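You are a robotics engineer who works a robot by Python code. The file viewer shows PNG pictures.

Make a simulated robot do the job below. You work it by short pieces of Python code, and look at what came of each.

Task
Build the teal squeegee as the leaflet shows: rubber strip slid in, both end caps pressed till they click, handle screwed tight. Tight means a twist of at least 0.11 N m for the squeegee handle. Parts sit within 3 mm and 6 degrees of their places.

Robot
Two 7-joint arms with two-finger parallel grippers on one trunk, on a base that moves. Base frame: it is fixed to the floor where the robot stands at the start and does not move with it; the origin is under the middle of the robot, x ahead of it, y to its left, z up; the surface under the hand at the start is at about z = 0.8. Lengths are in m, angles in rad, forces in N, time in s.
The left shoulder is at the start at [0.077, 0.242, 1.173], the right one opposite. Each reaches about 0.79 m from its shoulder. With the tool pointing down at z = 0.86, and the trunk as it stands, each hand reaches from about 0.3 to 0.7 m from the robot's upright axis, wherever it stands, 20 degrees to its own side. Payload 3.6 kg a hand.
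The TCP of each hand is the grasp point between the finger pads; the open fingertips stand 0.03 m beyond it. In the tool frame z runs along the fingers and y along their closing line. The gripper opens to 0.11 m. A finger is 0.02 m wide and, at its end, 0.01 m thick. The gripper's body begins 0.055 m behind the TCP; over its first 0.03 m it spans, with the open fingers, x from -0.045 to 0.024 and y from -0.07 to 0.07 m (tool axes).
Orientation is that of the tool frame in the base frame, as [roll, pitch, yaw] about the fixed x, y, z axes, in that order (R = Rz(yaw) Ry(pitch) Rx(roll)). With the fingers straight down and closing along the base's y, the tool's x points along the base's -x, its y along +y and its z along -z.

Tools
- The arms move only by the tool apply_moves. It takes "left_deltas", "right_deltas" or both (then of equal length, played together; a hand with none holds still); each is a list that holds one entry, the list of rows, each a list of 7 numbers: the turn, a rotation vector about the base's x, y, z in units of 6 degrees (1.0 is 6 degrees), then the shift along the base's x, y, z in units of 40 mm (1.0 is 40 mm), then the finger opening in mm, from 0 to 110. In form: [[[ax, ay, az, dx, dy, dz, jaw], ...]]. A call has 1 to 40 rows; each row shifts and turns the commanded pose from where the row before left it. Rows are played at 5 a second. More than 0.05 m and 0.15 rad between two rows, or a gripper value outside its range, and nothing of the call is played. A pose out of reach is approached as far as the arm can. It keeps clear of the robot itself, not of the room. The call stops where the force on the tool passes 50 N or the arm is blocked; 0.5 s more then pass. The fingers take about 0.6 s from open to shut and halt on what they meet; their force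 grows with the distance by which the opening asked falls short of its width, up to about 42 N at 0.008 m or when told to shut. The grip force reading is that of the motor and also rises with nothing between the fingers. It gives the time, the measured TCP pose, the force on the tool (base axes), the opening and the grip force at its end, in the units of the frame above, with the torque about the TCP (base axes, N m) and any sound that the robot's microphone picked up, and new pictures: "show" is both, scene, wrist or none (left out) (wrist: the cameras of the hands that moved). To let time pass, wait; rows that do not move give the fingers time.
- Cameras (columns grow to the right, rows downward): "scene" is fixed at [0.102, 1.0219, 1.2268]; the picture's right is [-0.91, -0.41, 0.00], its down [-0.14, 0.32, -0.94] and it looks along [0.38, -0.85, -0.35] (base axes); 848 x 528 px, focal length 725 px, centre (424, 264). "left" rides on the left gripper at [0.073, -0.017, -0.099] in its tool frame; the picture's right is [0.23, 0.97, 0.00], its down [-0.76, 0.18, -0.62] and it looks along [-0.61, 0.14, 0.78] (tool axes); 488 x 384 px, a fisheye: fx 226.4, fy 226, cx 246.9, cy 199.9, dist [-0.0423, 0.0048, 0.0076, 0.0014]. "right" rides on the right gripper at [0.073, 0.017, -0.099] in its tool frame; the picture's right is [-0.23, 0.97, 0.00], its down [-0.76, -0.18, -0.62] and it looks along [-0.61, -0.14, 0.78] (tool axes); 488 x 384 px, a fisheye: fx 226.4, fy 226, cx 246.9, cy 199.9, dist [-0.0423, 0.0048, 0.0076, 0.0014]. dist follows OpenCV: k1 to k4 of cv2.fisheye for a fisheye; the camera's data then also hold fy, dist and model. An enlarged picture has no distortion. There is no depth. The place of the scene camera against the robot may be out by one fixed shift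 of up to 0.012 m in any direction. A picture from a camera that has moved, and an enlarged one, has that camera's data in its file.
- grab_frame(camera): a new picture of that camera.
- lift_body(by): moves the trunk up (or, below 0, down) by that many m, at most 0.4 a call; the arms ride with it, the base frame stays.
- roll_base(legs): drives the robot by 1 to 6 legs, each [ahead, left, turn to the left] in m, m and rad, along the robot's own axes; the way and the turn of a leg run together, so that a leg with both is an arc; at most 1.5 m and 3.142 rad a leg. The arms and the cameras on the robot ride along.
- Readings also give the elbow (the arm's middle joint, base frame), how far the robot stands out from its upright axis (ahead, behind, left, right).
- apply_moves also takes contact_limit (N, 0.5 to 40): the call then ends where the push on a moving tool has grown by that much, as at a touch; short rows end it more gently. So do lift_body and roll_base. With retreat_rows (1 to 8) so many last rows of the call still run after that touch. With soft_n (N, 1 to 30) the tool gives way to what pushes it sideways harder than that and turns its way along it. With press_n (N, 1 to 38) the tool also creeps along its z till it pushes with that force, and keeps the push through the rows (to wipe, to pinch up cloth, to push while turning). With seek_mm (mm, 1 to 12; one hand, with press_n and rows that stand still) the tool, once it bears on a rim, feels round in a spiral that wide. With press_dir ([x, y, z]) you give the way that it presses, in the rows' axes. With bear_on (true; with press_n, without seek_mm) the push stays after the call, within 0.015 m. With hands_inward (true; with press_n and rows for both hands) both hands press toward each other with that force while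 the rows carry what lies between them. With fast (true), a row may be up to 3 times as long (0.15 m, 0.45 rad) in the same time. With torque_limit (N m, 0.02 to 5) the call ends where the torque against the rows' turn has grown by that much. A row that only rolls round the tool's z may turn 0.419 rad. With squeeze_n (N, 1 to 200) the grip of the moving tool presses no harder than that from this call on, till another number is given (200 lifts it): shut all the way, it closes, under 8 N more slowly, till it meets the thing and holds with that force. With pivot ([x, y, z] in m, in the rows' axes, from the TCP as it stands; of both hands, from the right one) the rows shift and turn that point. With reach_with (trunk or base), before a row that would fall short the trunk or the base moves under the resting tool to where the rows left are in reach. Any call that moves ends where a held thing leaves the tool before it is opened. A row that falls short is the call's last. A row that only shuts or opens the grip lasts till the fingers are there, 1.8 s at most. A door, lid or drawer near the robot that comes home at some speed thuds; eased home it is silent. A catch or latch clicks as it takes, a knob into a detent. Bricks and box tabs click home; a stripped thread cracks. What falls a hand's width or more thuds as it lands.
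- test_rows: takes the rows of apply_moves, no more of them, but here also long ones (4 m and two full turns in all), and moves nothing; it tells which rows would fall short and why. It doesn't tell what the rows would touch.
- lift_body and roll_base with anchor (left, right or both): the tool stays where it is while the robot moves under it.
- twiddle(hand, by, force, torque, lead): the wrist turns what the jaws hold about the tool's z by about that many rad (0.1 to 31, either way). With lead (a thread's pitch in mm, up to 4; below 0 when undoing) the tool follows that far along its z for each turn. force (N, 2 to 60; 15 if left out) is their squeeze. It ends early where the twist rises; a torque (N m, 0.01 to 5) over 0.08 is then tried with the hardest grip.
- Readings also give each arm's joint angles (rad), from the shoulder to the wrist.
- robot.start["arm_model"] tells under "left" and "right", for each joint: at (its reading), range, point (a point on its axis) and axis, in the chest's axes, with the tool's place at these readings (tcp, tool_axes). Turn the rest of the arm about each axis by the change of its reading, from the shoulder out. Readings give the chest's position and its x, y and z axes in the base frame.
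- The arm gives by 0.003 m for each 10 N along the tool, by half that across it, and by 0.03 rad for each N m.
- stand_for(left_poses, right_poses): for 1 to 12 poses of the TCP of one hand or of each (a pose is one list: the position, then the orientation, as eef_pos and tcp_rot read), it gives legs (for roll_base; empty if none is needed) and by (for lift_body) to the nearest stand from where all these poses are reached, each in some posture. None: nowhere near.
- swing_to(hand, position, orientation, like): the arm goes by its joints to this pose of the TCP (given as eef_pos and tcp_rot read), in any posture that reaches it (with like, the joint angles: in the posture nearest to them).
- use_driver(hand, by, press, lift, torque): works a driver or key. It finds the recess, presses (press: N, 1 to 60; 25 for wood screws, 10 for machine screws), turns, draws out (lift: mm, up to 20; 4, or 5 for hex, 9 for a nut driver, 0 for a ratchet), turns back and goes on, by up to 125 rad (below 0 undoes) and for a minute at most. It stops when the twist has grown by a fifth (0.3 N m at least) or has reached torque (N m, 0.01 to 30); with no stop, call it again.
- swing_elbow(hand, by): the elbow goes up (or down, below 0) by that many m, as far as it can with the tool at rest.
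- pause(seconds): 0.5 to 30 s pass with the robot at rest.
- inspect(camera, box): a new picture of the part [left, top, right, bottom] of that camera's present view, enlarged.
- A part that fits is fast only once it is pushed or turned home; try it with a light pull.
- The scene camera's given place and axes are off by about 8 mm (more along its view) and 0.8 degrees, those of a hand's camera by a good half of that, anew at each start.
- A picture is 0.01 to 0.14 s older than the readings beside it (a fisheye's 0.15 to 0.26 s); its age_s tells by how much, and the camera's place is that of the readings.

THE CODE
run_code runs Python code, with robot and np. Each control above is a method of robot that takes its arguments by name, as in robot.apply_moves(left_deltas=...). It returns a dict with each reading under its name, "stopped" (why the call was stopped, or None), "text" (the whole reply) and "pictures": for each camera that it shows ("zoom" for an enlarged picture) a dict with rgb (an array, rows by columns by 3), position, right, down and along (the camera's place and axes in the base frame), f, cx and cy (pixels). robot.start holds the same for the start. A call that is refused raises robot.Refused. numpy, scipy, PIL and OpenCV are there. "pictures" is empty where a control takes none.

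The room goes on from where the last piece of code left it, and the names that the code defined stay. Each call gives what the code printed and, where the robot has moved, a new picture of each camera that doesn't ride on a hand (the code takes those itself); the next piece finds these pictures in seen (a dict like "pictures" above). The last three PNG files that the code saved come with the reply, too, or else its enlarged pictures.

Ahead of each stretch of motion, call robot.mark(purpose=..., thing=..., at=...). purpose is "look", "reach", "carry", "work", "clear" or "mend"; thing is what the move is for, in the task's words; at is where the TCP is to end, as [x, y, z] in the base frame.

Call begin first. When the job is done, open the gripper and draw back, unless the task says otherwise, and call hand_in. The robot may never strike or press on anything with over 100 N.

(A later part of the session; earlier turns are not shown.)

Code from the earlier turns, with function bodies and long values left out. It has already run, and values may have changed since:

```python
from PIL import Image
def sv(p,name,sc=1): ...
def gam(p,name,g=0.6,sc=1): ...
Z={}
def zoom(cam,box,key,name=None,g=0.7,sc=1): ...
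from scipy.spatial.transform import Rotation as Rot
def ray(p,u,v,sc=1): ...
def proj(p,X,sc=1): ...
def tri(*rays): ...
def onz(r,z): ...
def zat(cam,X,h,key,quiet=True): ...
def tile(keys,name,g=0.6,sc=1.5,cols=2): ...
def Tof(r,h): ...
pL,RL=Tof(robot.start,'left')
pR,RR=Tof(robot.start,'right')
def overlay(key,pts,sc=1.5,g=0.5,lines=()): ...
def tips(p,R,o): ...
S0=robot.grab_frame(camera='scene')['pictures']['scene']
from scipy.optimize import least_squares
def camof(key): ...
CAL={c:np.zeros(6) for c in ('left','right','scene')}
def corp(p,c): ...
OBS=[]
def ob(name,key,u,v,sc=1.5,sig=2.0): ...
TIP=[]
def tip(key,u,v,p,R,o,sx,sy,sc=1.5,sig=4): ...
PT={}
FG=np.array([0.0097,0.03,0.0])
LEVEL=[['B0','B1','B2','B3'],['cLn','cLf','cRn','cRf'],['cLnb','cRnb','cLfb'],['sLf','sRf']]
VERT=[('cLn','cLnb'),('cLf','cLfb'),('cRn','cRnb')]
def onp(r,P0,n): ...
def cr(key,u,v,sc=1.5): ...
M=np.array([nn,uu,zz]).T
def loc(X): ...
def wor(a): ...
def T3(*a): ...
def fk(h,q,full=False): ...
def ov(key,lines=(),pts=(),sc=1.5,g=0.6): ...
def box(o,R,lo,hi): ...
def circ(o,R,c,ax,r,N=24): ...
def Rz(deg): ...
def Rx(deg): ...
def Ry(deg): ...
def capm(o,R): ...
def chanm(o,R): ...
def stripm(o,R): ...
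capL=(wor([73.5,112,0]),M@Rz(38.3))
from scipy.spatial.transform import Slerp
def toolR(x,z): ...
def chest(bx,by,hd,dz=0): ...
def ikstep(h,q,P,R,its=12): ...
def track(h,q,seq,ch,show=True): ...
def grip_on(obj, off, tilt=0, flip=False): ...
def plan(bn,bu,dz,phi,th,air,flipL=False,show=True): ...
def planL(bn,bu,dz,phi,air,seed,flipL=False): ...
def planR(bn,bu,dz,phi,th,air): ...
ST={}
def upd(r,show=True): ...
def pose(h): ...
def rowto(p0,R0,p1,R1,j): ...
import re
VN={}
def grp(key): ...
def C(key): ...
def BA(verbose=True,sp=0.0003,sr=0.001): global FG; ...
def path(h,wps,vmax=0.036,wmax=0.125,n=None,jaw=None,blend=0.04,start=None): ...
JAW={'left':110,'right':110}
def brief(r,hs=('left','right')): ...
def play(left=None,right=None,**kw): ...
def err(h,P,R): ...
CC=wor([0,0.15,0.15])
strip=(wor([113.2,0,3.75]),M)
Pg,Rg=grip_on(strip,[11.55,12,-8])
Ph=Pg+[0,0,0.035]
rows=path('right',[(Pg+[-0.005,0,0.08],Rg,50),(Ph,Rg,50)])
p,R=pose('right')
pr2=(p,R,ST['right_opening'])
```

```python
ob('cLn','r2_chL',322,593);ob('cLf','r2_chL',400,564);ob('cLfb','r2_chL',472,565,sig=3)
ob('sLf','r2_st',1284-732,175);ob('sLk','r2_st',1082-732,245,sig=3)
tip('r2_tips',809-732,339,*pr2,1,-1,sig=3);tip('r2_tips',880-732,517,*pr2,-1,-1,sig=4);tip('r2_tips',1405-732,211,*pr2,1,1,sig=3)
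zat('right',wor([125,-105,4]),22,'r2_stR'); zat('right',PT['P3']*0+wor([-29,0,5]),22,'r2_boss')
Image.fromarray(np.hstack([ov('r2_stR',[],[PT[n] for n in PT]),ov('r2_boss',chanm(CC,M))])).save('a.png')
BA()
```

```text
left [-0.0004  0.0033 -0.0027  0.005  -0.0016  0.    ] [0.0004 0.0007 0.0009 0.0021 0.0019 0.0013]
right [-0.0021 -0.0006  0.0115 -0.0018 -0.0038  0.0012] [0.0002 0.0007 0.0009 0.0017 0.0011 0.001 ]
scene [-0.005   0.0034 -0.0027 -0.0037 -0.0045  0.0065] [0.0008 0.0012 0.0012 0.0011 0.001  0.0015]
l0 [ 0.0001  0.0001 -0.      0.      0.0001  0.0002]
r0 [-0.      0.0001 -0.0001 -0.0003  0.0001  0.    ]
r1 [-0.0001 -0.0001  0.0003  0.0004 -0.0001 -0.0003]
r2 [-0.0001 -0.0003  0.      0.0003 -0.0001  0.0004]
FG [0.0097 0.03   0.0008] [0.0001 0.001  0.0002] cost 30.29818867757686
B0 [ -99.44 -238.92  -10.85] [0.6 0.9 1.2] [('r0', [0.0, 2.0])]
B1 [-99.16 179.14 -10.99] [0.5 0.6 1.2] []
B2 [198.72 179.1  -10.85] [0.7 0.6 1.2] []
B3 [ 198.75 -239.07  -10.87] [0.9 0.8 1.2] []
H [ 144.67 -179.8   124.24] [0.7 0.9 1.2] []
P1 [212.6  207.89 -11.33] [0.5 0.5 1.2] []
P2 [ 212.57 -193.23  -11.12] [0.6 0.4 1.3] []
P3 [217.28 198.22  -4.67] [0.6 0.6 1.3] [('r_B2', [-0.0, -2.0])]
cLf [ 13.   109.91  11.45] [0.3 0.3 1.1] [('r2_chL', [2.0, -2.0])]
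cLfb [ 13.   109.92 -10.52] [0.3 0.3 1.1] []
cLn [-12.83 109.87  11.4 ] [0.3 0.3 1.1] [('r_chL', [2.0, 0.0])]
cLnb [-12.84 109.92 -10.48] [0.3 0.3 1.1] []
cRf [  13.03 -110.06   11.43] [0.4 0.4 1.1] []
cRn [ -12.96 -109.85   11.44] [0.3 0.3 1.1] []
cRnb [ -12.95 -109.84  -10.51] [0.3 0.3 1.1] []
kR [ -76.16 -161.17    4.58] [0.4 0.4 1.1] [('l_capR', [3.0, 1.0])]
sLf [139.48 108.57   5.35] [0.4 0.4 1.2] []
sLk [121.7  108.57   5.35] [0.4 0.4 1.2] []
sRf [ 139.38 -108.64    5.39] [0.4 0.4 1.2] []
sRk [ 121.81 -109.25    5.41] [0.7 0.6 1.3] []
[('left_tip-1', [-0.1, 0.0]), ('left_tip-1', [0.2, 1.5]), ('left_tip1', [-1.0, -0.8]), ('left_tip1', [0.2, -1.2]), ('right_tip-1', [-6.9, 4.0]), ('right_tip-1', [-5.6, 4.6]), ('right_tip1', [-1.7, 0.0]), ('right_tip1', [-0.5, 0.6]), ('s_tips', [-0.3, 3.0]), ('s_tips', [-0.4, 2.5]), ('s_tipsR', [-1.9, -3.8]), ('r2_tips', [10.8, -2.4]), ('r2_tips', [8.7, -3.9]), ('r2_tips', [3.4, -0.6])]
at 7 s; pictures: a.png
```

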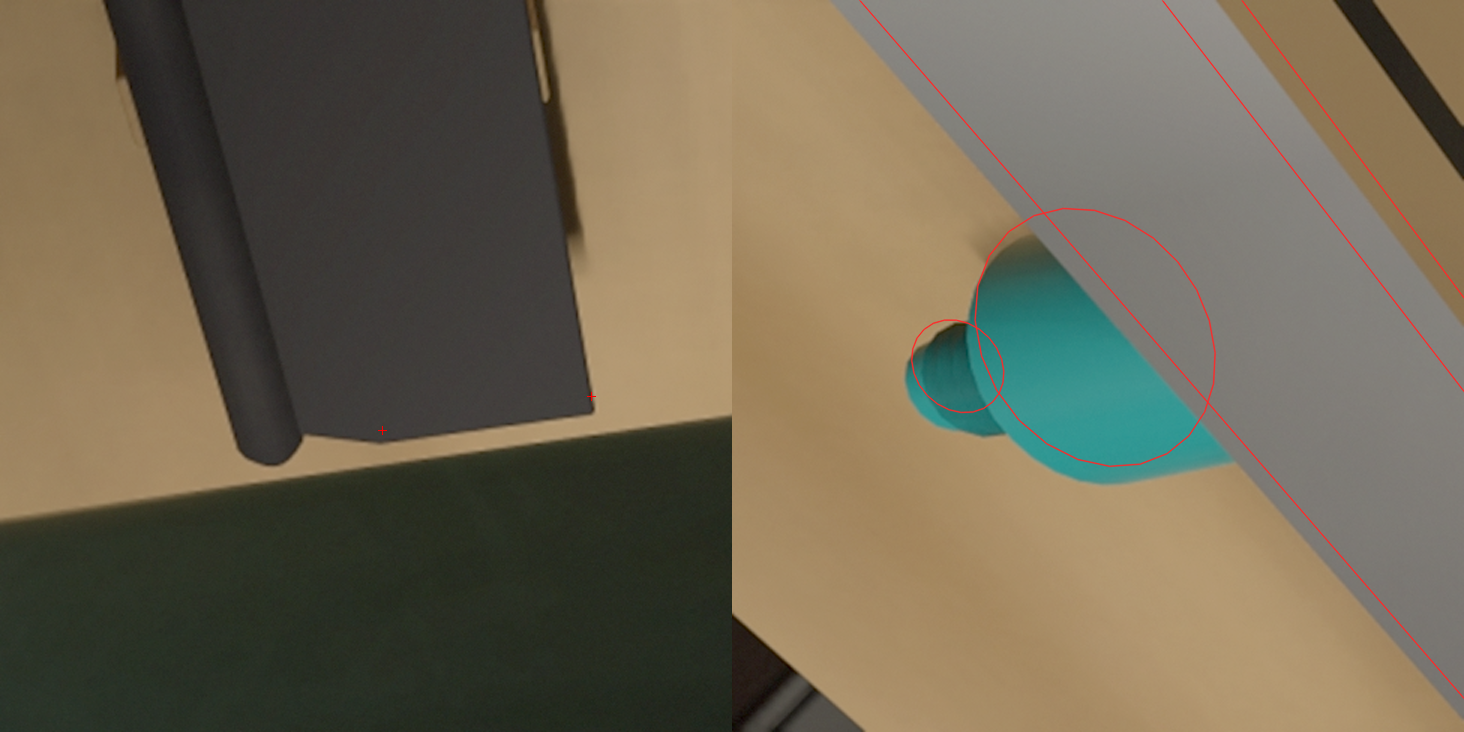

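```python
ob('sRf','r2_stR',595,413);ob('sRk','r2_stR',381,443,sig=4)
TIP[:]=[t if t[0]!='r2_tips' else t[:4]+(10,)+t[5:] for t in TIP]
BA()
```

```text
left [-0.0003  0.0033 -0.0022  0.0049 -0.0027 -0.0003] [0.0004 0.0007 0.001  0.002  0.0019 0.0013]
right [-0.0023 -0.0005  0.0118 -0.0015 -0.0037  0.001 ] [0.0002 0.0007 0.0009 0.0017 0.0011 0.001 ]
scene [-0.005   0.0037 -0.0015 -0.0032 -0.0044  0.0068] [0.0008 0.0011 0.0011 0.001  0.001  0.0014]
l0 [ 0.      0.     -0.0001  0.0001 -0.      0.0002]
r0 [ 0.      0.0002 -0.0001 -0.0005  0.0004  0.0001]
r1 [-0.0001 -0.      0.0002  0.0002 -0.0003 -0.0003]
r2 [-0.     -0.0004  0.0001  0.0006 -0.0003  0.0004]
FG [0.0097 0.03   0.0006] [0.0001 0.001  0.0002] cost 22.704555415322282
B0 [ -99.32 -238.97  -10.6 ] [0.6 0.9 1.2] []
B1 [-98.97 178.85 -10.74] [0.5 0.6 1.2] []
B2 [198.48 178.69 -10.58] [0.7 0.6 1.2] []
B3 [ 198.56 -239.12  -10.6 ] [0.9 0.8 1.2] []
H [ 144.45 -179.73  124.43] [0.7 0.9 1.2] []
P1 [212.33 207.45 -11.05] [0.5 0.5 1.2] []
P2 [ 212.33 -193.31  -10.78] [0.5 0.4 1.2] []
P3 [217.   197.79  -4.39] [0.6 0.6 1.2] [('r_B2', [-0.0, -3.0])]
cLf [ 13.03 109.63  11.62] [0.3 0.3 1.1] []
cLfb [ 13.03 109.64 -10.3 ] [0.3 0.3 1.1] []
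cLn [-12.77 109.6   11.57] [0.3 0.3 1.1] [('r_chL', [2.0, 0.0])]
cLnb [-12.77 109.65 -10.27] [0.3 0.3 1.1] []
cRf [  13.07 -110.18   11.61] [0.4 0.4 1.1] [('l_chR', [-2.0, 0.0])]
cRn [ -12.88 -109.99   11.61] [0.3 0.3 1.1] []
cRnb [ -12.87 -109.97  -10.3 ] [0.3 0.3 1.1] []
kR [ -76.01 -161.31    4.72] [0.3 0.4 1.1] [('l_capR', [3.0, 1.0])]
sLf [139.26 108.3    5.63] [0.3 0.4 1.1] []
sLk [121.53 108.31   5.61] [0.4 0.4 1.2] []
sRf [ 139.34 -108.93    5.68] [0.4 0.4 1.1] []
sRk [ 121.58 -109.26    5.64] [0.4 0.6 1.2] []
[('left_tip-1', [0.5, 0.1]), ('left_tip-1', [0.9, 1.5]), ('left_tip1', [-1.4, -0.8]), ('left_tip1', [-0.2, -1.1]), ('right_tip-1', [-1.9, 2.0]), ('right_tip-1', [-1.1, 2.7]), ('right_tip1', [0.2, -1.0]), ('right_tip1', [1.2, -0.6]), ('s_tips', [-0.3, 2.5]), ('s_tips', [-0.7, 1.9]), ('s_tipsR', [-1.5, -4.4]), ('r2_tips', [15.2, -3.9]), ('r2_tips', [12.6, -5.3]), ('r2_tips', [3.8, -1.1])]
at 7 s; pictures: none, as the robot has not moved
```

```python
CC=wor([0.1,-0.2,0.55]); ZB=CC[2]-0.011; print(CC)
strip=(wor([113.1,0,4.0]),M)
capL=(wor([73.4,111.5,0]),M@Rz(38.3)); capR=(wor([-77.3,-174.4,0]),M@Rz(42.3-90)); H=PT['H'].copy()
Pg,Rg=grip_on(strip,[11.5,12,-9])
rows=path('right',[(Pg,Rg,42)],n=4)
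r=play(right=rows); err('right',Pg,Rg)
```

```text
[0.4021 0.3551 0.8232]
t 8.3 stopped: None
left tip [-130.97  538.66  219.2 ] F [-0.7  0.4  0.4] T [ 0.01 -0.02 -0.04] open 0.1102 grip 0.0 q [ 1.57 -0.07  1.13  2.08  0.34  2.72  0.1 ]
right tip [125.27  12.1   -3.9 ] F [-0.3  0.2  0. ] T [-0.01 -0.01 -0.01] open 0.0419 grip 0.1 q [ 1.52  0.09 -1.68  1.01 -2.17  1.63 -1.11]
  | right joints allow a turn about the tool's z of: [4.363, -1.92]
right err mm [0.75 0.25 1.1 ] deg [-0.29  0.15 -0.19]
at 8 s; pictures: scene
```

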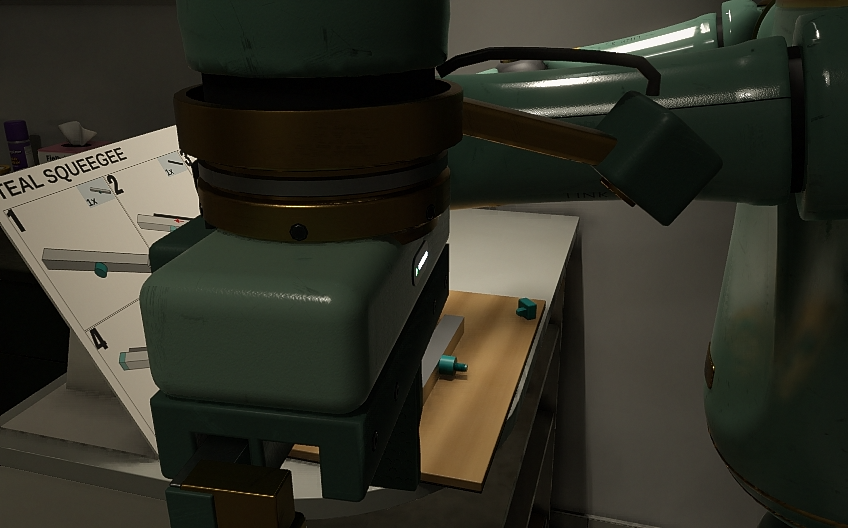

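```python
def still(j,n=1): return [[0,0,0,0,0,0,j]]*n
r=play(right=still(0,1),squeeze_n=22); err('right',Pg,Rg)
zat('right',wor([125,100,4]),40,'r3_st'); p,R=pose('right'); zat('right',p+R[:,2]*0.02,50,'r3_tips')
Image.fromarray(np.hstack([ov('r3_st',stripm(*strip)),ov('r3_tips',stripm(*strip),tips(p,R,ST['right_opening']))])).save('b.png')
pr3=(p,R)
```

```text
t 9.3 stopped: None
left tip [-130.84  538.82  219.  ] F [-0.7  1.3  0.6] T [-0.01 -0.02 -0.01] open 0.1102 grip 0.0 q [ 1.57 -0.07  1.13  2.08  0.34  2.72  0.1 ]
right tip [125.27  12.65  -3.8 ] F [ 0.4 -0.2  0.4] T [-0.   -0.01 -0.01] open 0.0289 grip 20.0 q [ 1.52  0.09 -1.68  1.02 -2.18  1.62 -1.1 ]
  | left_mean force: [0.21, -0.12, -0.13]
  | right_mean force: [-0.07, -0.24, 0.02]
  | right joints allow a turn about the tool's z of: [4.363, -1.92]
right err mm [0.62 0.77 1.2 ] deg [-0.23 -0.09 -0.07]
at 9 s; pictures: scene, b.png
```

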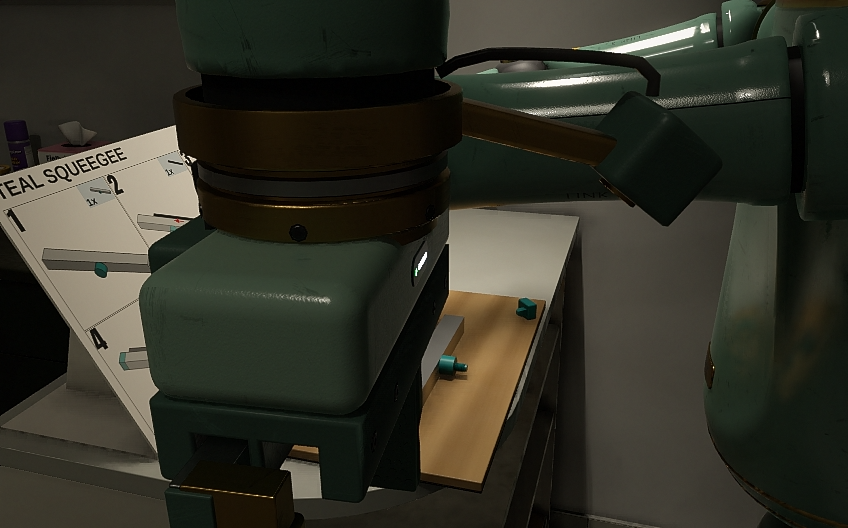

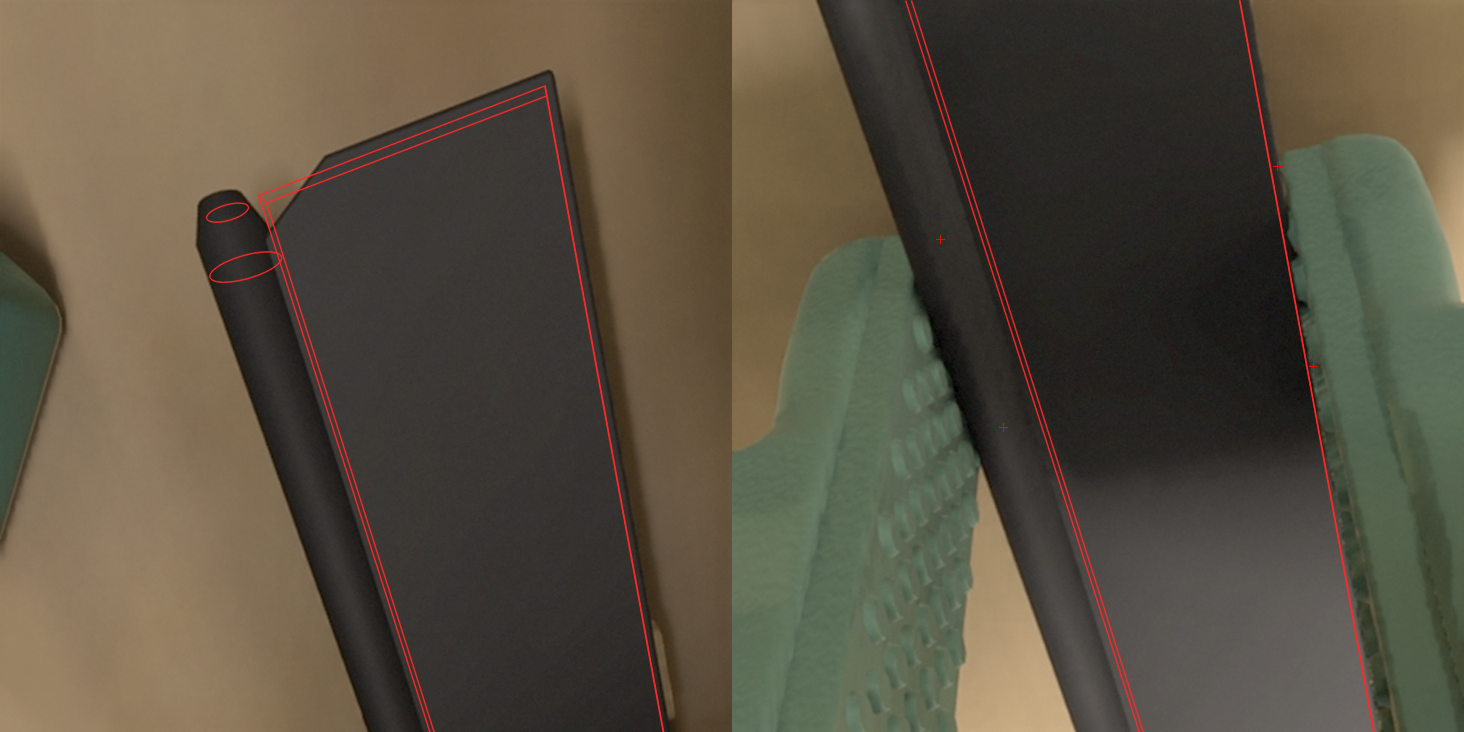

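```python
def inhand(h,obj,pr=None):
    p,R=pr if pr is not None else pose(h); return (R.T@(obj[0]-p),R.T@obj[1])
def held(h,rel):
    p,R=pose(h); return (p+R@rel[0],R@rel[1])
def tcpfor(obj,rel):
    R=obj[1]@rel[1].T; return obj[0]-R@rel[0],R
relS=inhand('right',(wor([113.5,0.7,4.0]),M),pr3); print(relS)
def sp(n,u,z): return tcpfor((wor([n,u,z]),M),relS)
rows=path('right',[sp(112,0,34),sp(35,-70,36),sp(5.6,-228,28),sp(5.6,-228,0.5)],blend=0.022,vmax=0.03)
print(len(rows),robot.test_rows(right_deltas=[rows])['text'])
robot.mark(purpose='carry',thing='rubber strip',at=sp(5.6,-228,0.5)[0].tolist())
r=play(right=rows); err('right',*sp(5.6,-228,0.5))
```

```text
(array([-0.012 , -0.0117,  0.0222]), array([[ 0.0012,  1.    , -0.004 ],
       [ 1.    , -0.0012,  0.0016],
       [ 0.0016, -0.004 , -1.    ]]))
13 every row is in reach
t 12.3 stopped: None
left tip [-131.05  538.55  219.3 ] F [-0.9 -0.6 -0.2] T [0.02 0.03 0.  ] open 0.1102 grip 0.0 q [ 1.57 -0.07  1.13  2.08  0.34  2.72  0.1 ]
right tip [  18.81 -216.69   -7.5 ] F [ 0.2 -0.8 -0.7] T [-0.   -0.01 -0.01] open 0.0289 grip 19.9 q [ 1.5   0.91 -1.72  1.84 -2.26  1.55 -1.05]
  | right joints allow a turn about the tool's z of: [4.538, -2.094]
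right err mm [ 1.44 -0.53 -0.2 ] deg [-0.23  0.   -0.06]
at 12 s; pictures: scene
```

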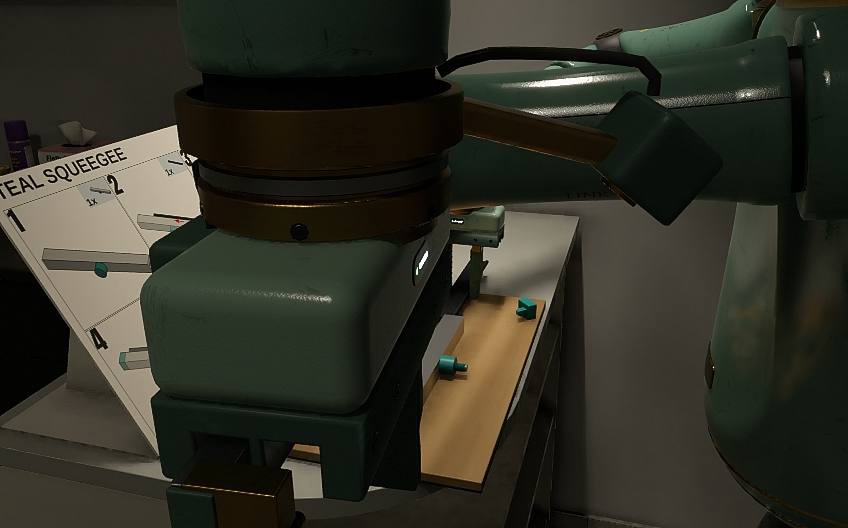

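```python
def chestnow(): return np.array(ST['chest position']),np.array(ST['chest axes']).T
pc,Rc=chestnow()
Ppre=wor([0,45,110]); Rpre=M@toolR([0,1,0],[0,0,-1])
q1,e=ikstep('left',[1.63,0.25,-1.67,1.7,-2.2,1.76,2.45],Rc.T@(Ppre-pc),Rc.T@Rpre,5); print(q1,e)
q0=np.array(ST['left_joint angles'])
for s in np.linspace(0,1,6):
    p,R,pts,_=fk('left',q0+(q1-q0)*s,True); print(round(s,1),np.round(loc(pc+Rc@p)))
robot.mark(purpose='reach',thing='squeegee channel',at=grip_on((CC,M),[0,40,2.8])[0].tolist())
try:
    r=upd(robot.swing_to(hand='left',position=Ppre.tolist(),orientation=Rot.from_matrix(Rpre).as_euler('xyz').tolist(),like=q1.tolist()),False); brief(r); err('left',Ppre,Rpre)
except robot.Refused as e: print('refused',e)
```

```text
[ 1.6668  0.2207 -1.654   1.685  -2.199   1.7873  2.4874] 8.92314757192599e-13
0.0 [-132.  540.  248.]
0.2 [-211.  501.  417.]
0.4 [-255.  332.  536.]
0.6 [-225.  110.  501.]
0.8 [-125.  -11.  317.]
1.0 [ -0.  45. 110.]
t 17.5 stopped: None
left tip [-1.74 45.08 80.5 ] F [0.5 0.1 0.7] T [-0.02  0.01  0.02] open 0.1102 grip 0.2 q [ 1.67  0.22 -1.65  1.69 -2.2   1.79  2.48]
right tip [  19.09 -216.49   -7.3 ] F [ 0.   0.1 -0.1] T [ 0.01 -0.03  0.02] open 0.0289 grip 19.2 q [ 1.5   0.91 -1.72  1.84 -2.26  1.55 -1.05]
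left err mm [-1.63  0.17  0.5 ] deg [-0.17  0.21 -0.13]
at 18 s; pictures: scene
```

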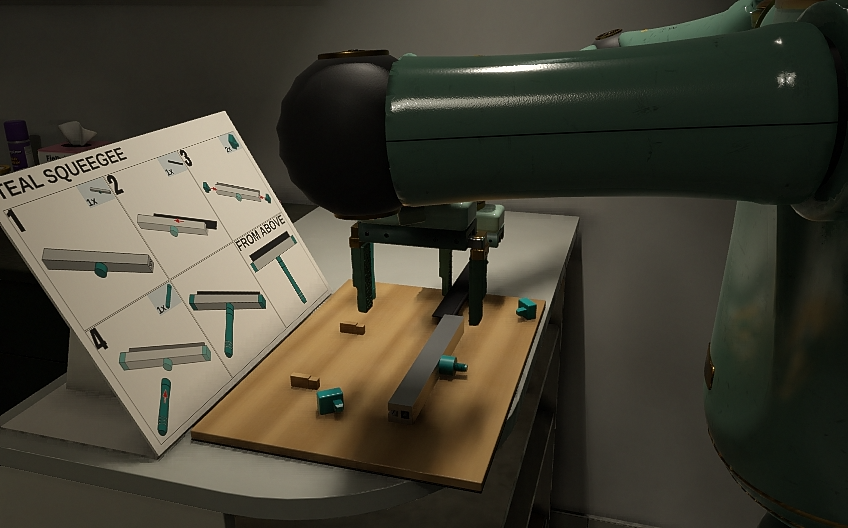

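```python
zat('left',wor([0,110,5]),22,'l1_chL');zat('left',wor([0,-110,5]),18,'l1_chR')
Image.fromarray(np.hstack([ov(k,[],[PT[n] for n in PT]) for k in('l1_chL','l1_chR')])).save('a.png')
p,R=pose('left'); pl1=(p,R,0.11); p2,R2=pose('right')
zat('scene',wor([0,-20,45]),85,'s1_tips'); Image.fromarray(ov('s1_tips',stripm(*held('right',relS)),tips(p,R,0.11)+tips(p2,R2,0.029),g=0.4)).save('b.png')
zat('right',wor([10,-115,4]),40,'r4_st'); Image.fromarray(ov('r4_st',stripm(*held('right',relS))+chanm(CC,M),sc=2)).save('c.png')
for ul in(25,32,40,50):
    print(ul,robot.test_rows(left_deltas=[[rowto(p,R,*grip_on((CC,M),[0,ul,2.8]),26)]],right_deltas=[[rowto(p2,R2,*grip_on((CC,M),[0,-118,-7]),26)]])['text'])
```

```text
25 every row is in reach
32 every row is in reach
40 every row is in reach
50 every row is in reach
at 18 s; pictures: scene, a.png, b.png, c.png
```

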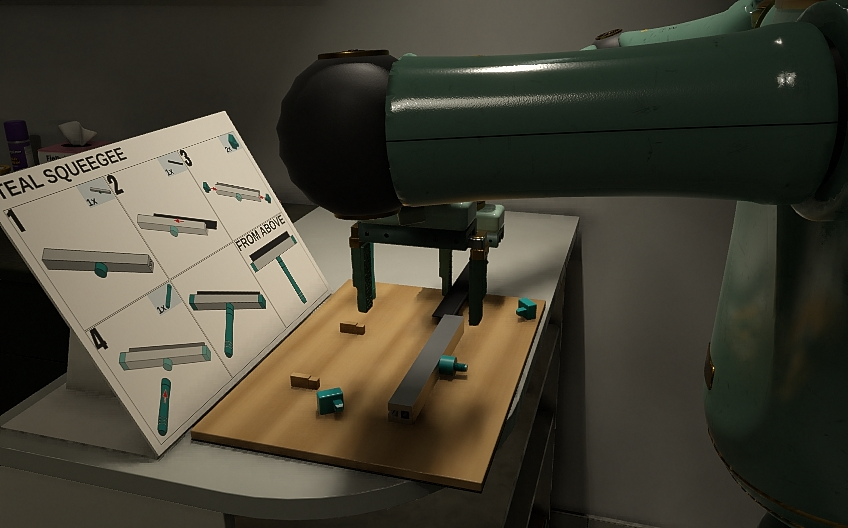

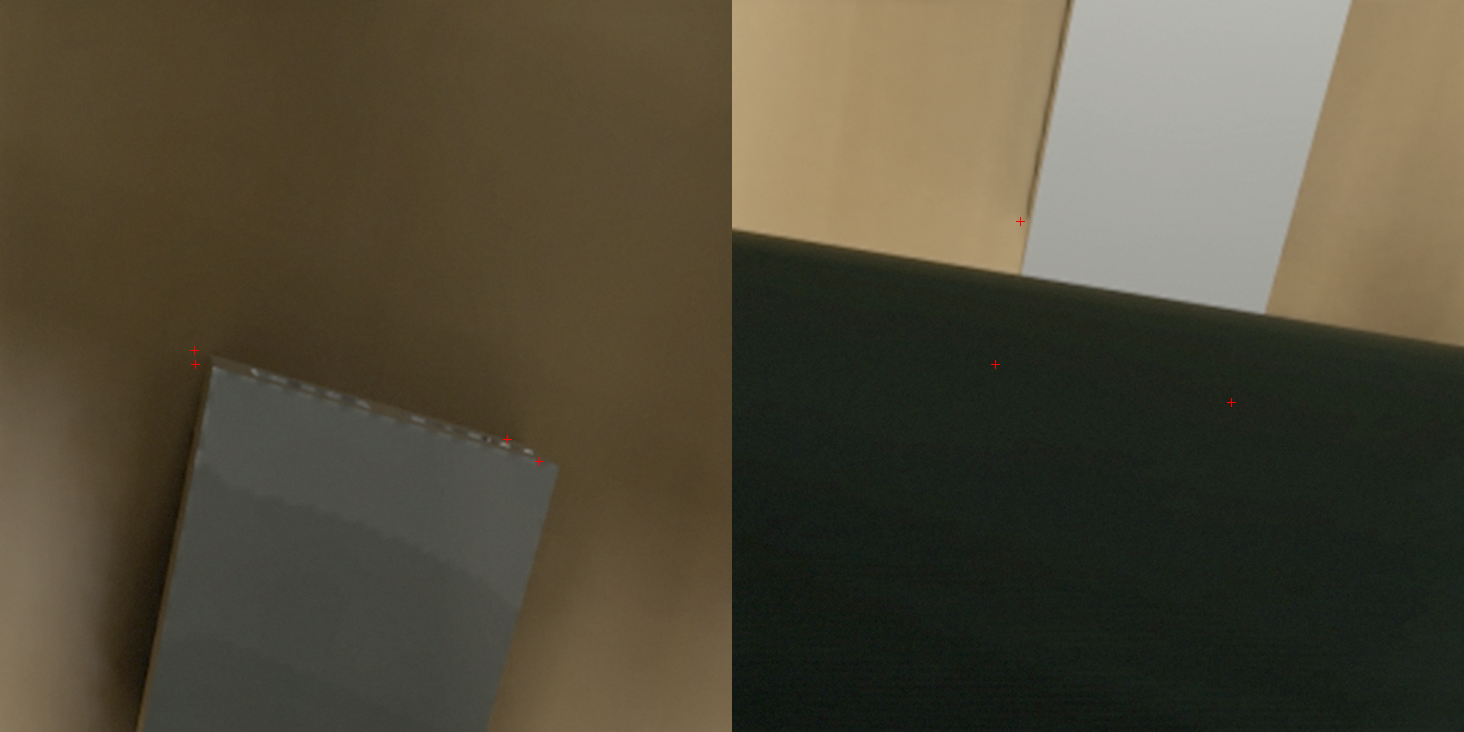

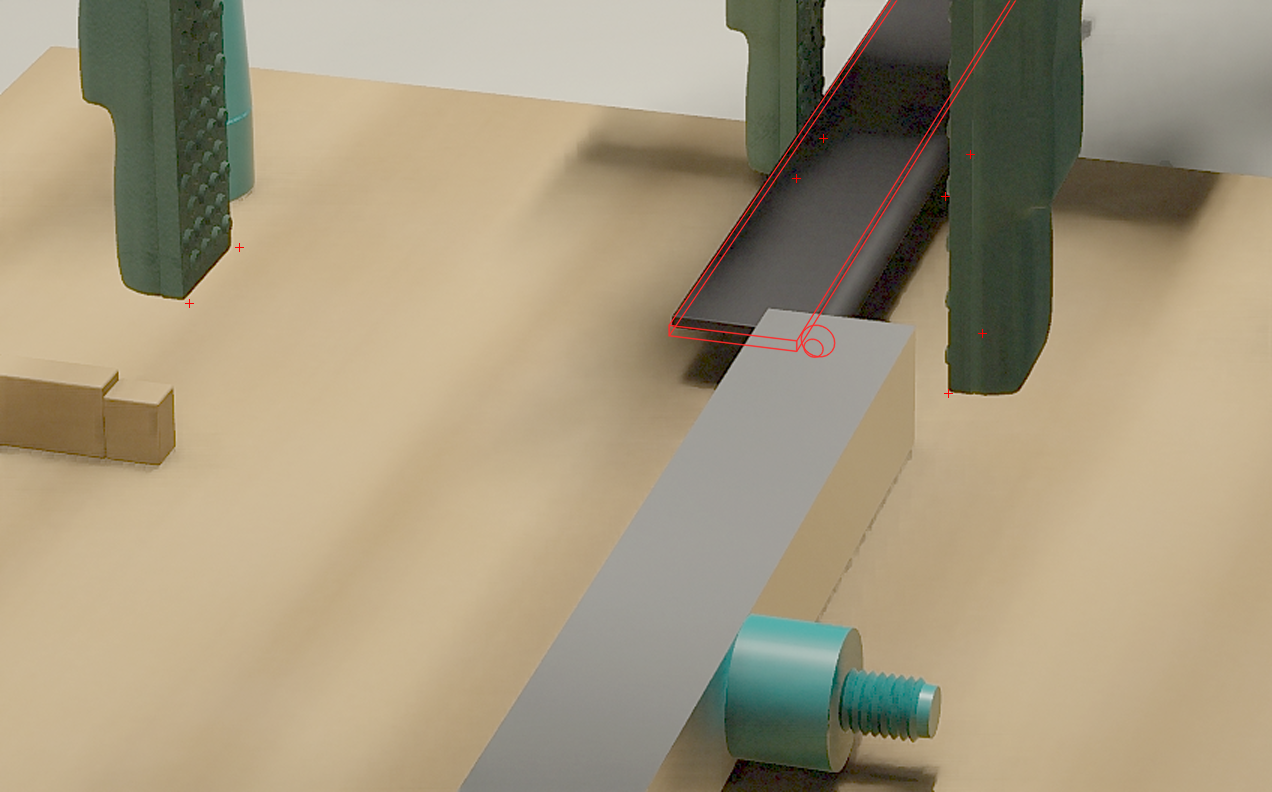

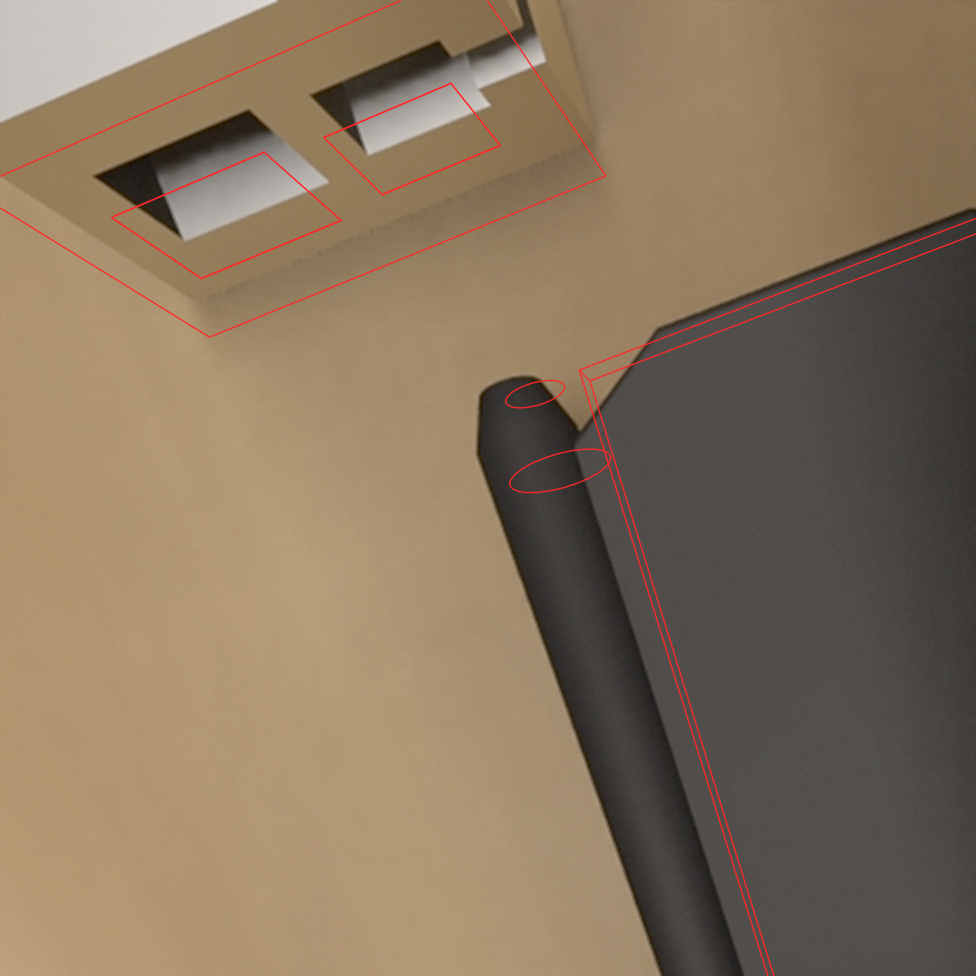

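```python
def ncam(key,u,v,sc):
    p=Z[key]; return np.array([((u+.5)/sc-.5-p['cx'])/p['f'],((v+.5)/sc-.5-p['cy'])/p['f']])
for a,b in(((196,243),(478,452)),((326,156),(658,328)),((552,70),(970,208))):
    print(ncam('r3_st',*a,1.5),ncam('r4_st',*b,2))
for k,pr in(('r3_st',pr3),('r4_st',pose('right')),('r2_st',pr2[:2]),('r_chL',(pR,RR))):
    q=Z[k];p,R=pr; print(k,R.T@(q['position']-p),R.T@q['right'],R.T@q['along'])
zat('scene',wor([20,-118,3]),24,'s2_tip'); 
Image.fromarray(ov('s2_tip',stripm(*held('right',relS))+chanm(CC,M),g=0.45)).save('a.png')
zoom('right',[130,0,250,100],'r4_big','b.png',0.6,2)
```

```text
[-0.4579 -1.1244] [-0.4569 -1.1236]
[-0.3188 -1.2175] [-0.3196 -1.2181]
[-0.0769 -1.3096] [-0.0818 -1.3096]
r3_st [ 0.0756  0.0174 -0.098 ] [-0.2276  0.9737 -0.0005] [-0.6084 -0.1417  0.7809]
r4_st [ 0.0753  0.017  -0.0983] [-0.226   0.9741  0.0019] [-0.6043 -0.1417  0.784 ]
r2_st [ 0.0744  0.0165 -0.0993] [-0.2252  0.9743 -0.0025] [-0.607  -0.1383  0.7825]
r_chL [ 0.074   0.0175 -0.0979] [-0.2263  0.9741 -0.0014] [-0.6078 -0.1401  0.7816]
r4_big 2.07 times; it has an f, cx and cy of its own (488, 488, 3) {'position': array([0.4561, 0.2207, 0.9437]), 'right': array([ 0.995 , -0.0996,  0.0032]), 'down': array([-0.0797, -0.7763,  0.6254]), 'along': array([-0.0598, -0.6225, -0.7803]), 'f': 468.2, 'cx': 446.9, 'cy': 711.6, 'age_s': 0.23}
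at 18 s; pictures: a.png, b.png
```

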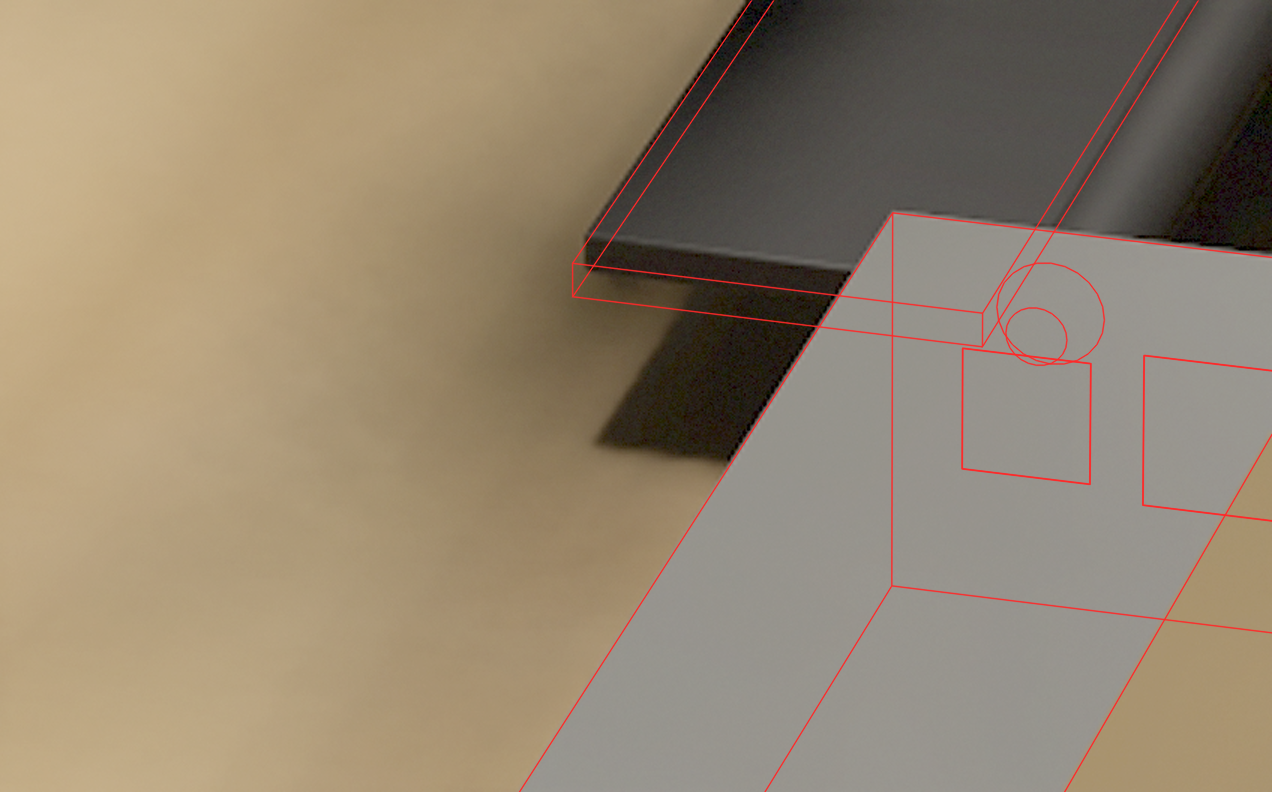

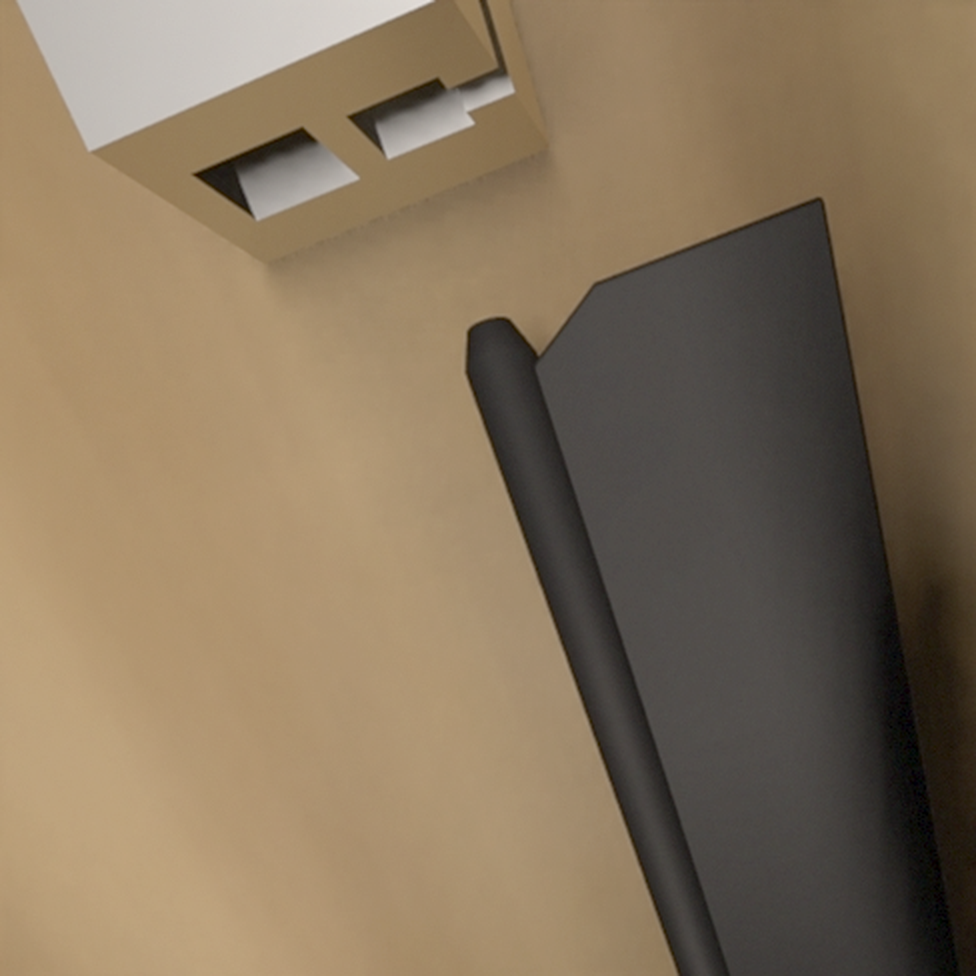

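```python
pl=np.array([0.2002,0.8742,1.0711]);Rl=Rot.from_euler('xyz',[-3.14,0,-2.913]).as_matrix()
Z['s_full']=S0
for uv in((722,167),(668,228),(635,92)):
    for y in(-0.004,-0.03): print(uv,Rl.T@(onp(cr('s_full',*uv,1),pl+Rl@[0,y,0],Rl[:,1])-pl))
UL=34
Pg,Rg=grip_on((CC,M),[0,UL,2.8])
p,R=pose('left')
st=(Ppre*0.5+p*0.5,Rpre)
rows=path('left',[(Pg+[0,0,0.025],Rg,40),(Pg,Rg,36)],start=st,n=7,blend=0.015)
r=play(left=rows); err('left',Pg,Rg)
p,R=pose('left')
zat('scene',wor([0,UL,8]),36,'s3_tips'); Image.fromarray(ov('s3_tips',chanm(CC,M),tips(p,R,ST['left_opening']+0.0012),g=0.4)).save('a.png')
zat('left',p+R[:,2]*0.025,50,'l2_tips');zat('left',wor([0,105,5]),40,'l2_end'); Image.fromarray(np.hstack([ov(k,chanm(CC,M),tips(p,R,ST['left_opening']+0.0012),g=0.5) for k in('l2_tips','l2_end')])).save('b.png')
```

```text
(722, 167) [ 0.0932 -0.004  -0.1138]
(722, 167) [ 0.0985 -0.03   -0.1079]
(668, 228) [ 0.0829 -0.004  -0.0985]
(668, 228) [ 0.0867 -0.03   -0.0904]
(635, 92) [ 0.0723 -0.004  -0.1303]
(635, 92) [ 0.0745 -0.03   -0.127 ]
t 19.3 stopped: None
left tip [ 0.74 34.08  1.8 ] F [0.4 0.1 0.6] T [0.03 0.01 0.01] open 0.036 grip 0.0 q [ 1.52  0.17 -1.72  1.58 -2.29  1.68  2.51]
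right tip [  19.09 -216.49   -7.3 ] F [ 0.2  0.2 -1.1] T [ 0.02 -0.01  0.01] open 0.0289 grip 19.9 q [ 1.5   0.91 -1.72  1.84 -2.26  1.55 -1.05]
  | left joints allow a turn about the tool's z of: [5.585, -0.873]
left err mm [ 0.82 -0.04 -1.  ] deg [ 0.23  0.15 -0.07]
at 19 s; pictures: scene, a.png, b.png
```

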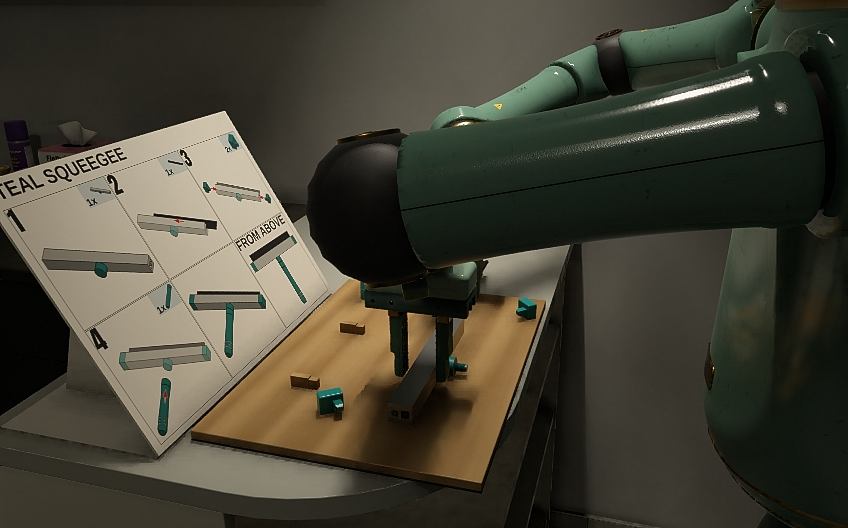

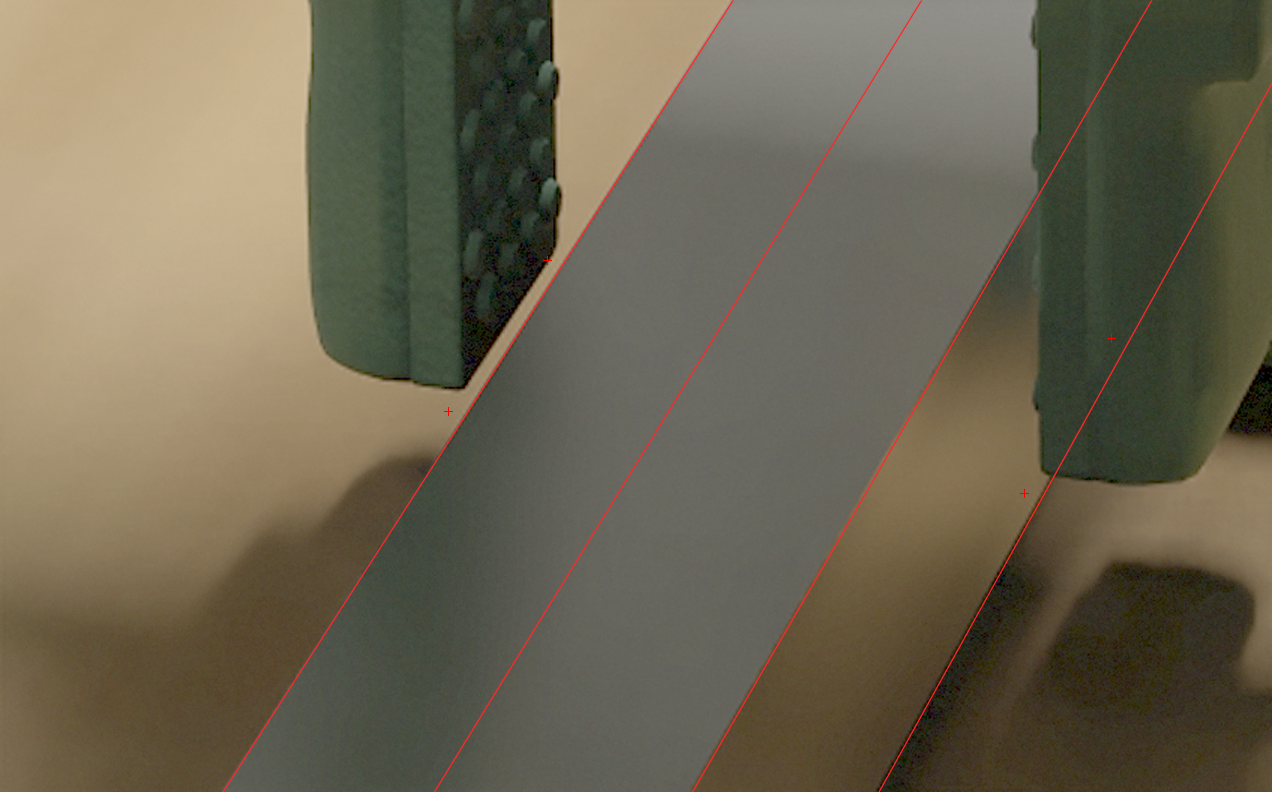

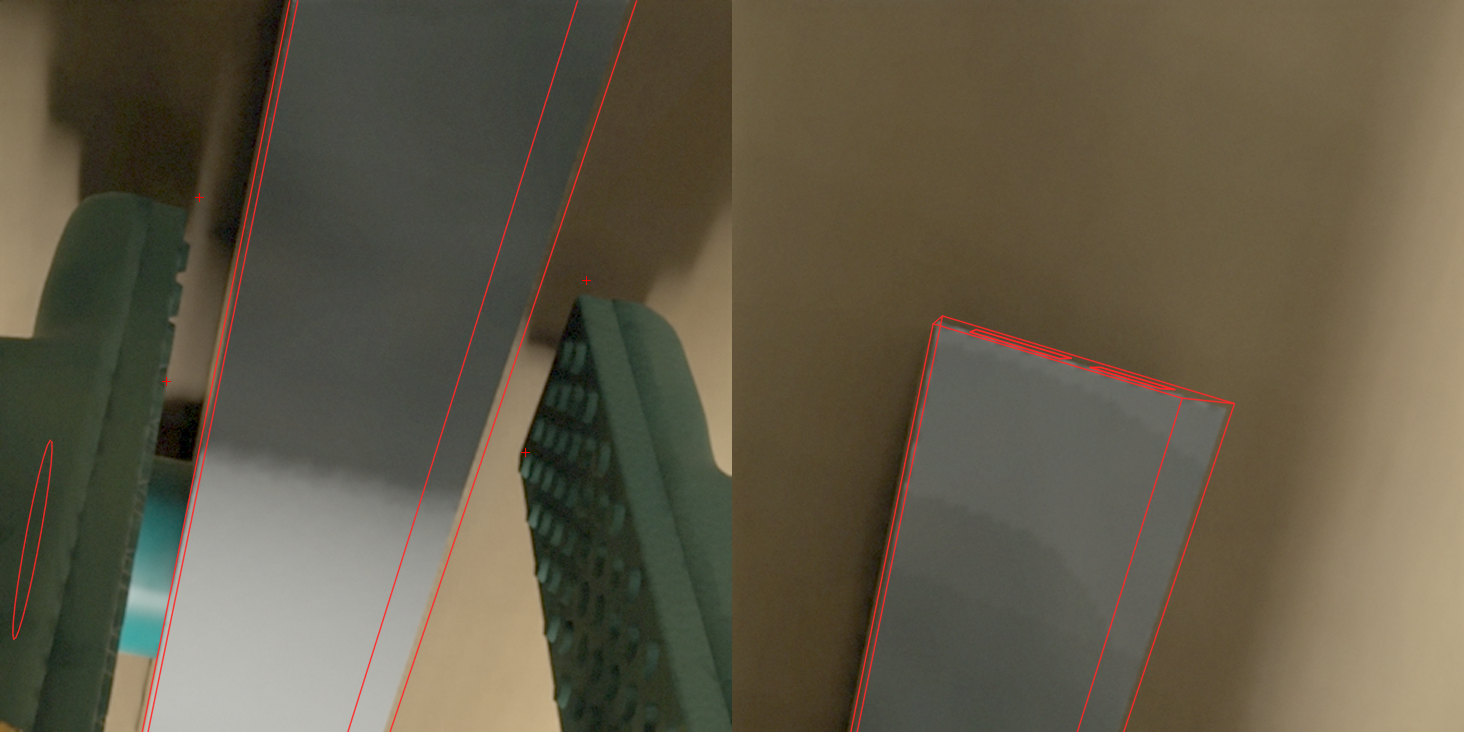

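```python
print(T3(('s3_tips',464,389),('l2_tips',580,295)))
print(T3(('s3_tips',556,246),('l2_tips',520,460)))
print(T3(('s3_tips',1041,472),('l2_tips',186,209)))
print(T3(('s_end',750,421),('l2_end',934-732,323)),T3(('s_end',362,360),('l2_end',1229-732,405)))
for k,pr in(('l2_tips',pose('left')),('l1_chL',pl1[:2]),('l_chL',(pL,RL))):
    q=Z[k];p,R=pr; print(k,R.T@(q['position']-p),R.T@q['right'],R.T@q['along'])
```

```text
(array([18.83, 42.86,  2.8 ]), [0.1, 0.1])
(array([18.94, 23.41,  2.44]), [0.0, 0.0])
(array([-18.77,  43.21,   3.04]), [0.1, 0.1])
(array([-13.16, 109.49,  10.87]), [0.4, 0.4]) (array([ 12.8 , 109.81,  11.06]), [0.2, 0.2])
l2_tips [ 0.0733 -0.0184 -0.0997] [0.2262 0.974  0.0008] [-0.6075  0.1405  0.7817]
l1_chL [ 0.0731 -0.0138 -0.0985] [ 0.2258  0.9741 -0.0005] [-0.6075  0.1412  0.7816]
l_chL [ 0.074  -0.0181 -0.0988] [ 0.2273  0.9738 -0.0017] [-0.6071  0.1431  0.7817]
at 19 s; pictures: none, as the robot has not moved
```

```python
r=play(left=still(0,1))
zoom('right',[130,0,250,100],'r5_big',None)
Image.fromarray(ov('r5_big',[],sc=3,g=0.6)[:1000]).save('b.png')
zat('scene',wor([0,75,3]),50,'s4'); Image.fromarray(ov('s4',chanm(CC,M),g=0.4)).save('a.png')
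p,R=pose('left')
zat('left',p+R[:,2]*0.025,50,'l3_tips');zat('left',wor([0,105,5]),40,'l3_end'); Image.fromarray(np.hstack([ov(k,chanm(CC,M),g=0.5) for k in('l3_tips','l3_end')])).save('c.png')
```

```text
t 20.0 stopped: None
left tip [ 0.72 33.57  1.4 ] F [-0.1  0.4  0.1] T [-0.01 -0.04 -0.03] open 0.0251 grip 41.6 q [ 1.52  0.16 -1.72  1.58 -2.29  1.68  2.51]
right tip [  19.16 -216.51   -7.4 ] F [0.  0.  0.4] T [ 0.02 -0.    0.01] open 0.0289 grip 20.0 q [ 1.5   0.91 -1.72  1.84 -2.26  1.55 -1.05]
  | left_mean force: [0.27, 0.06, -0.32]
  | right_mean force: [0.03, 0.06, 0.15]
  | left joints allow a turn about the tool's z of: [5.585, -0.873]
r5_big 2.07 times; it has an f, cx and cy of its own (488, 488, 3) {'position': array([0.4561, 0.2207, 0.9436]), 'right': array([ 0.995 , -0.0996,  0.0031]), 'down': array([-0.0796, -0.7763,  0.6254]), 'along': array([-0.0599, -0.6225, -0.7803]), 'f': 468.2, 'cx': 446.9, 'cy': 711.6, 'age_s': 0.213}
at 20 s; pictures: scene, b.png, a.png, c.png
```

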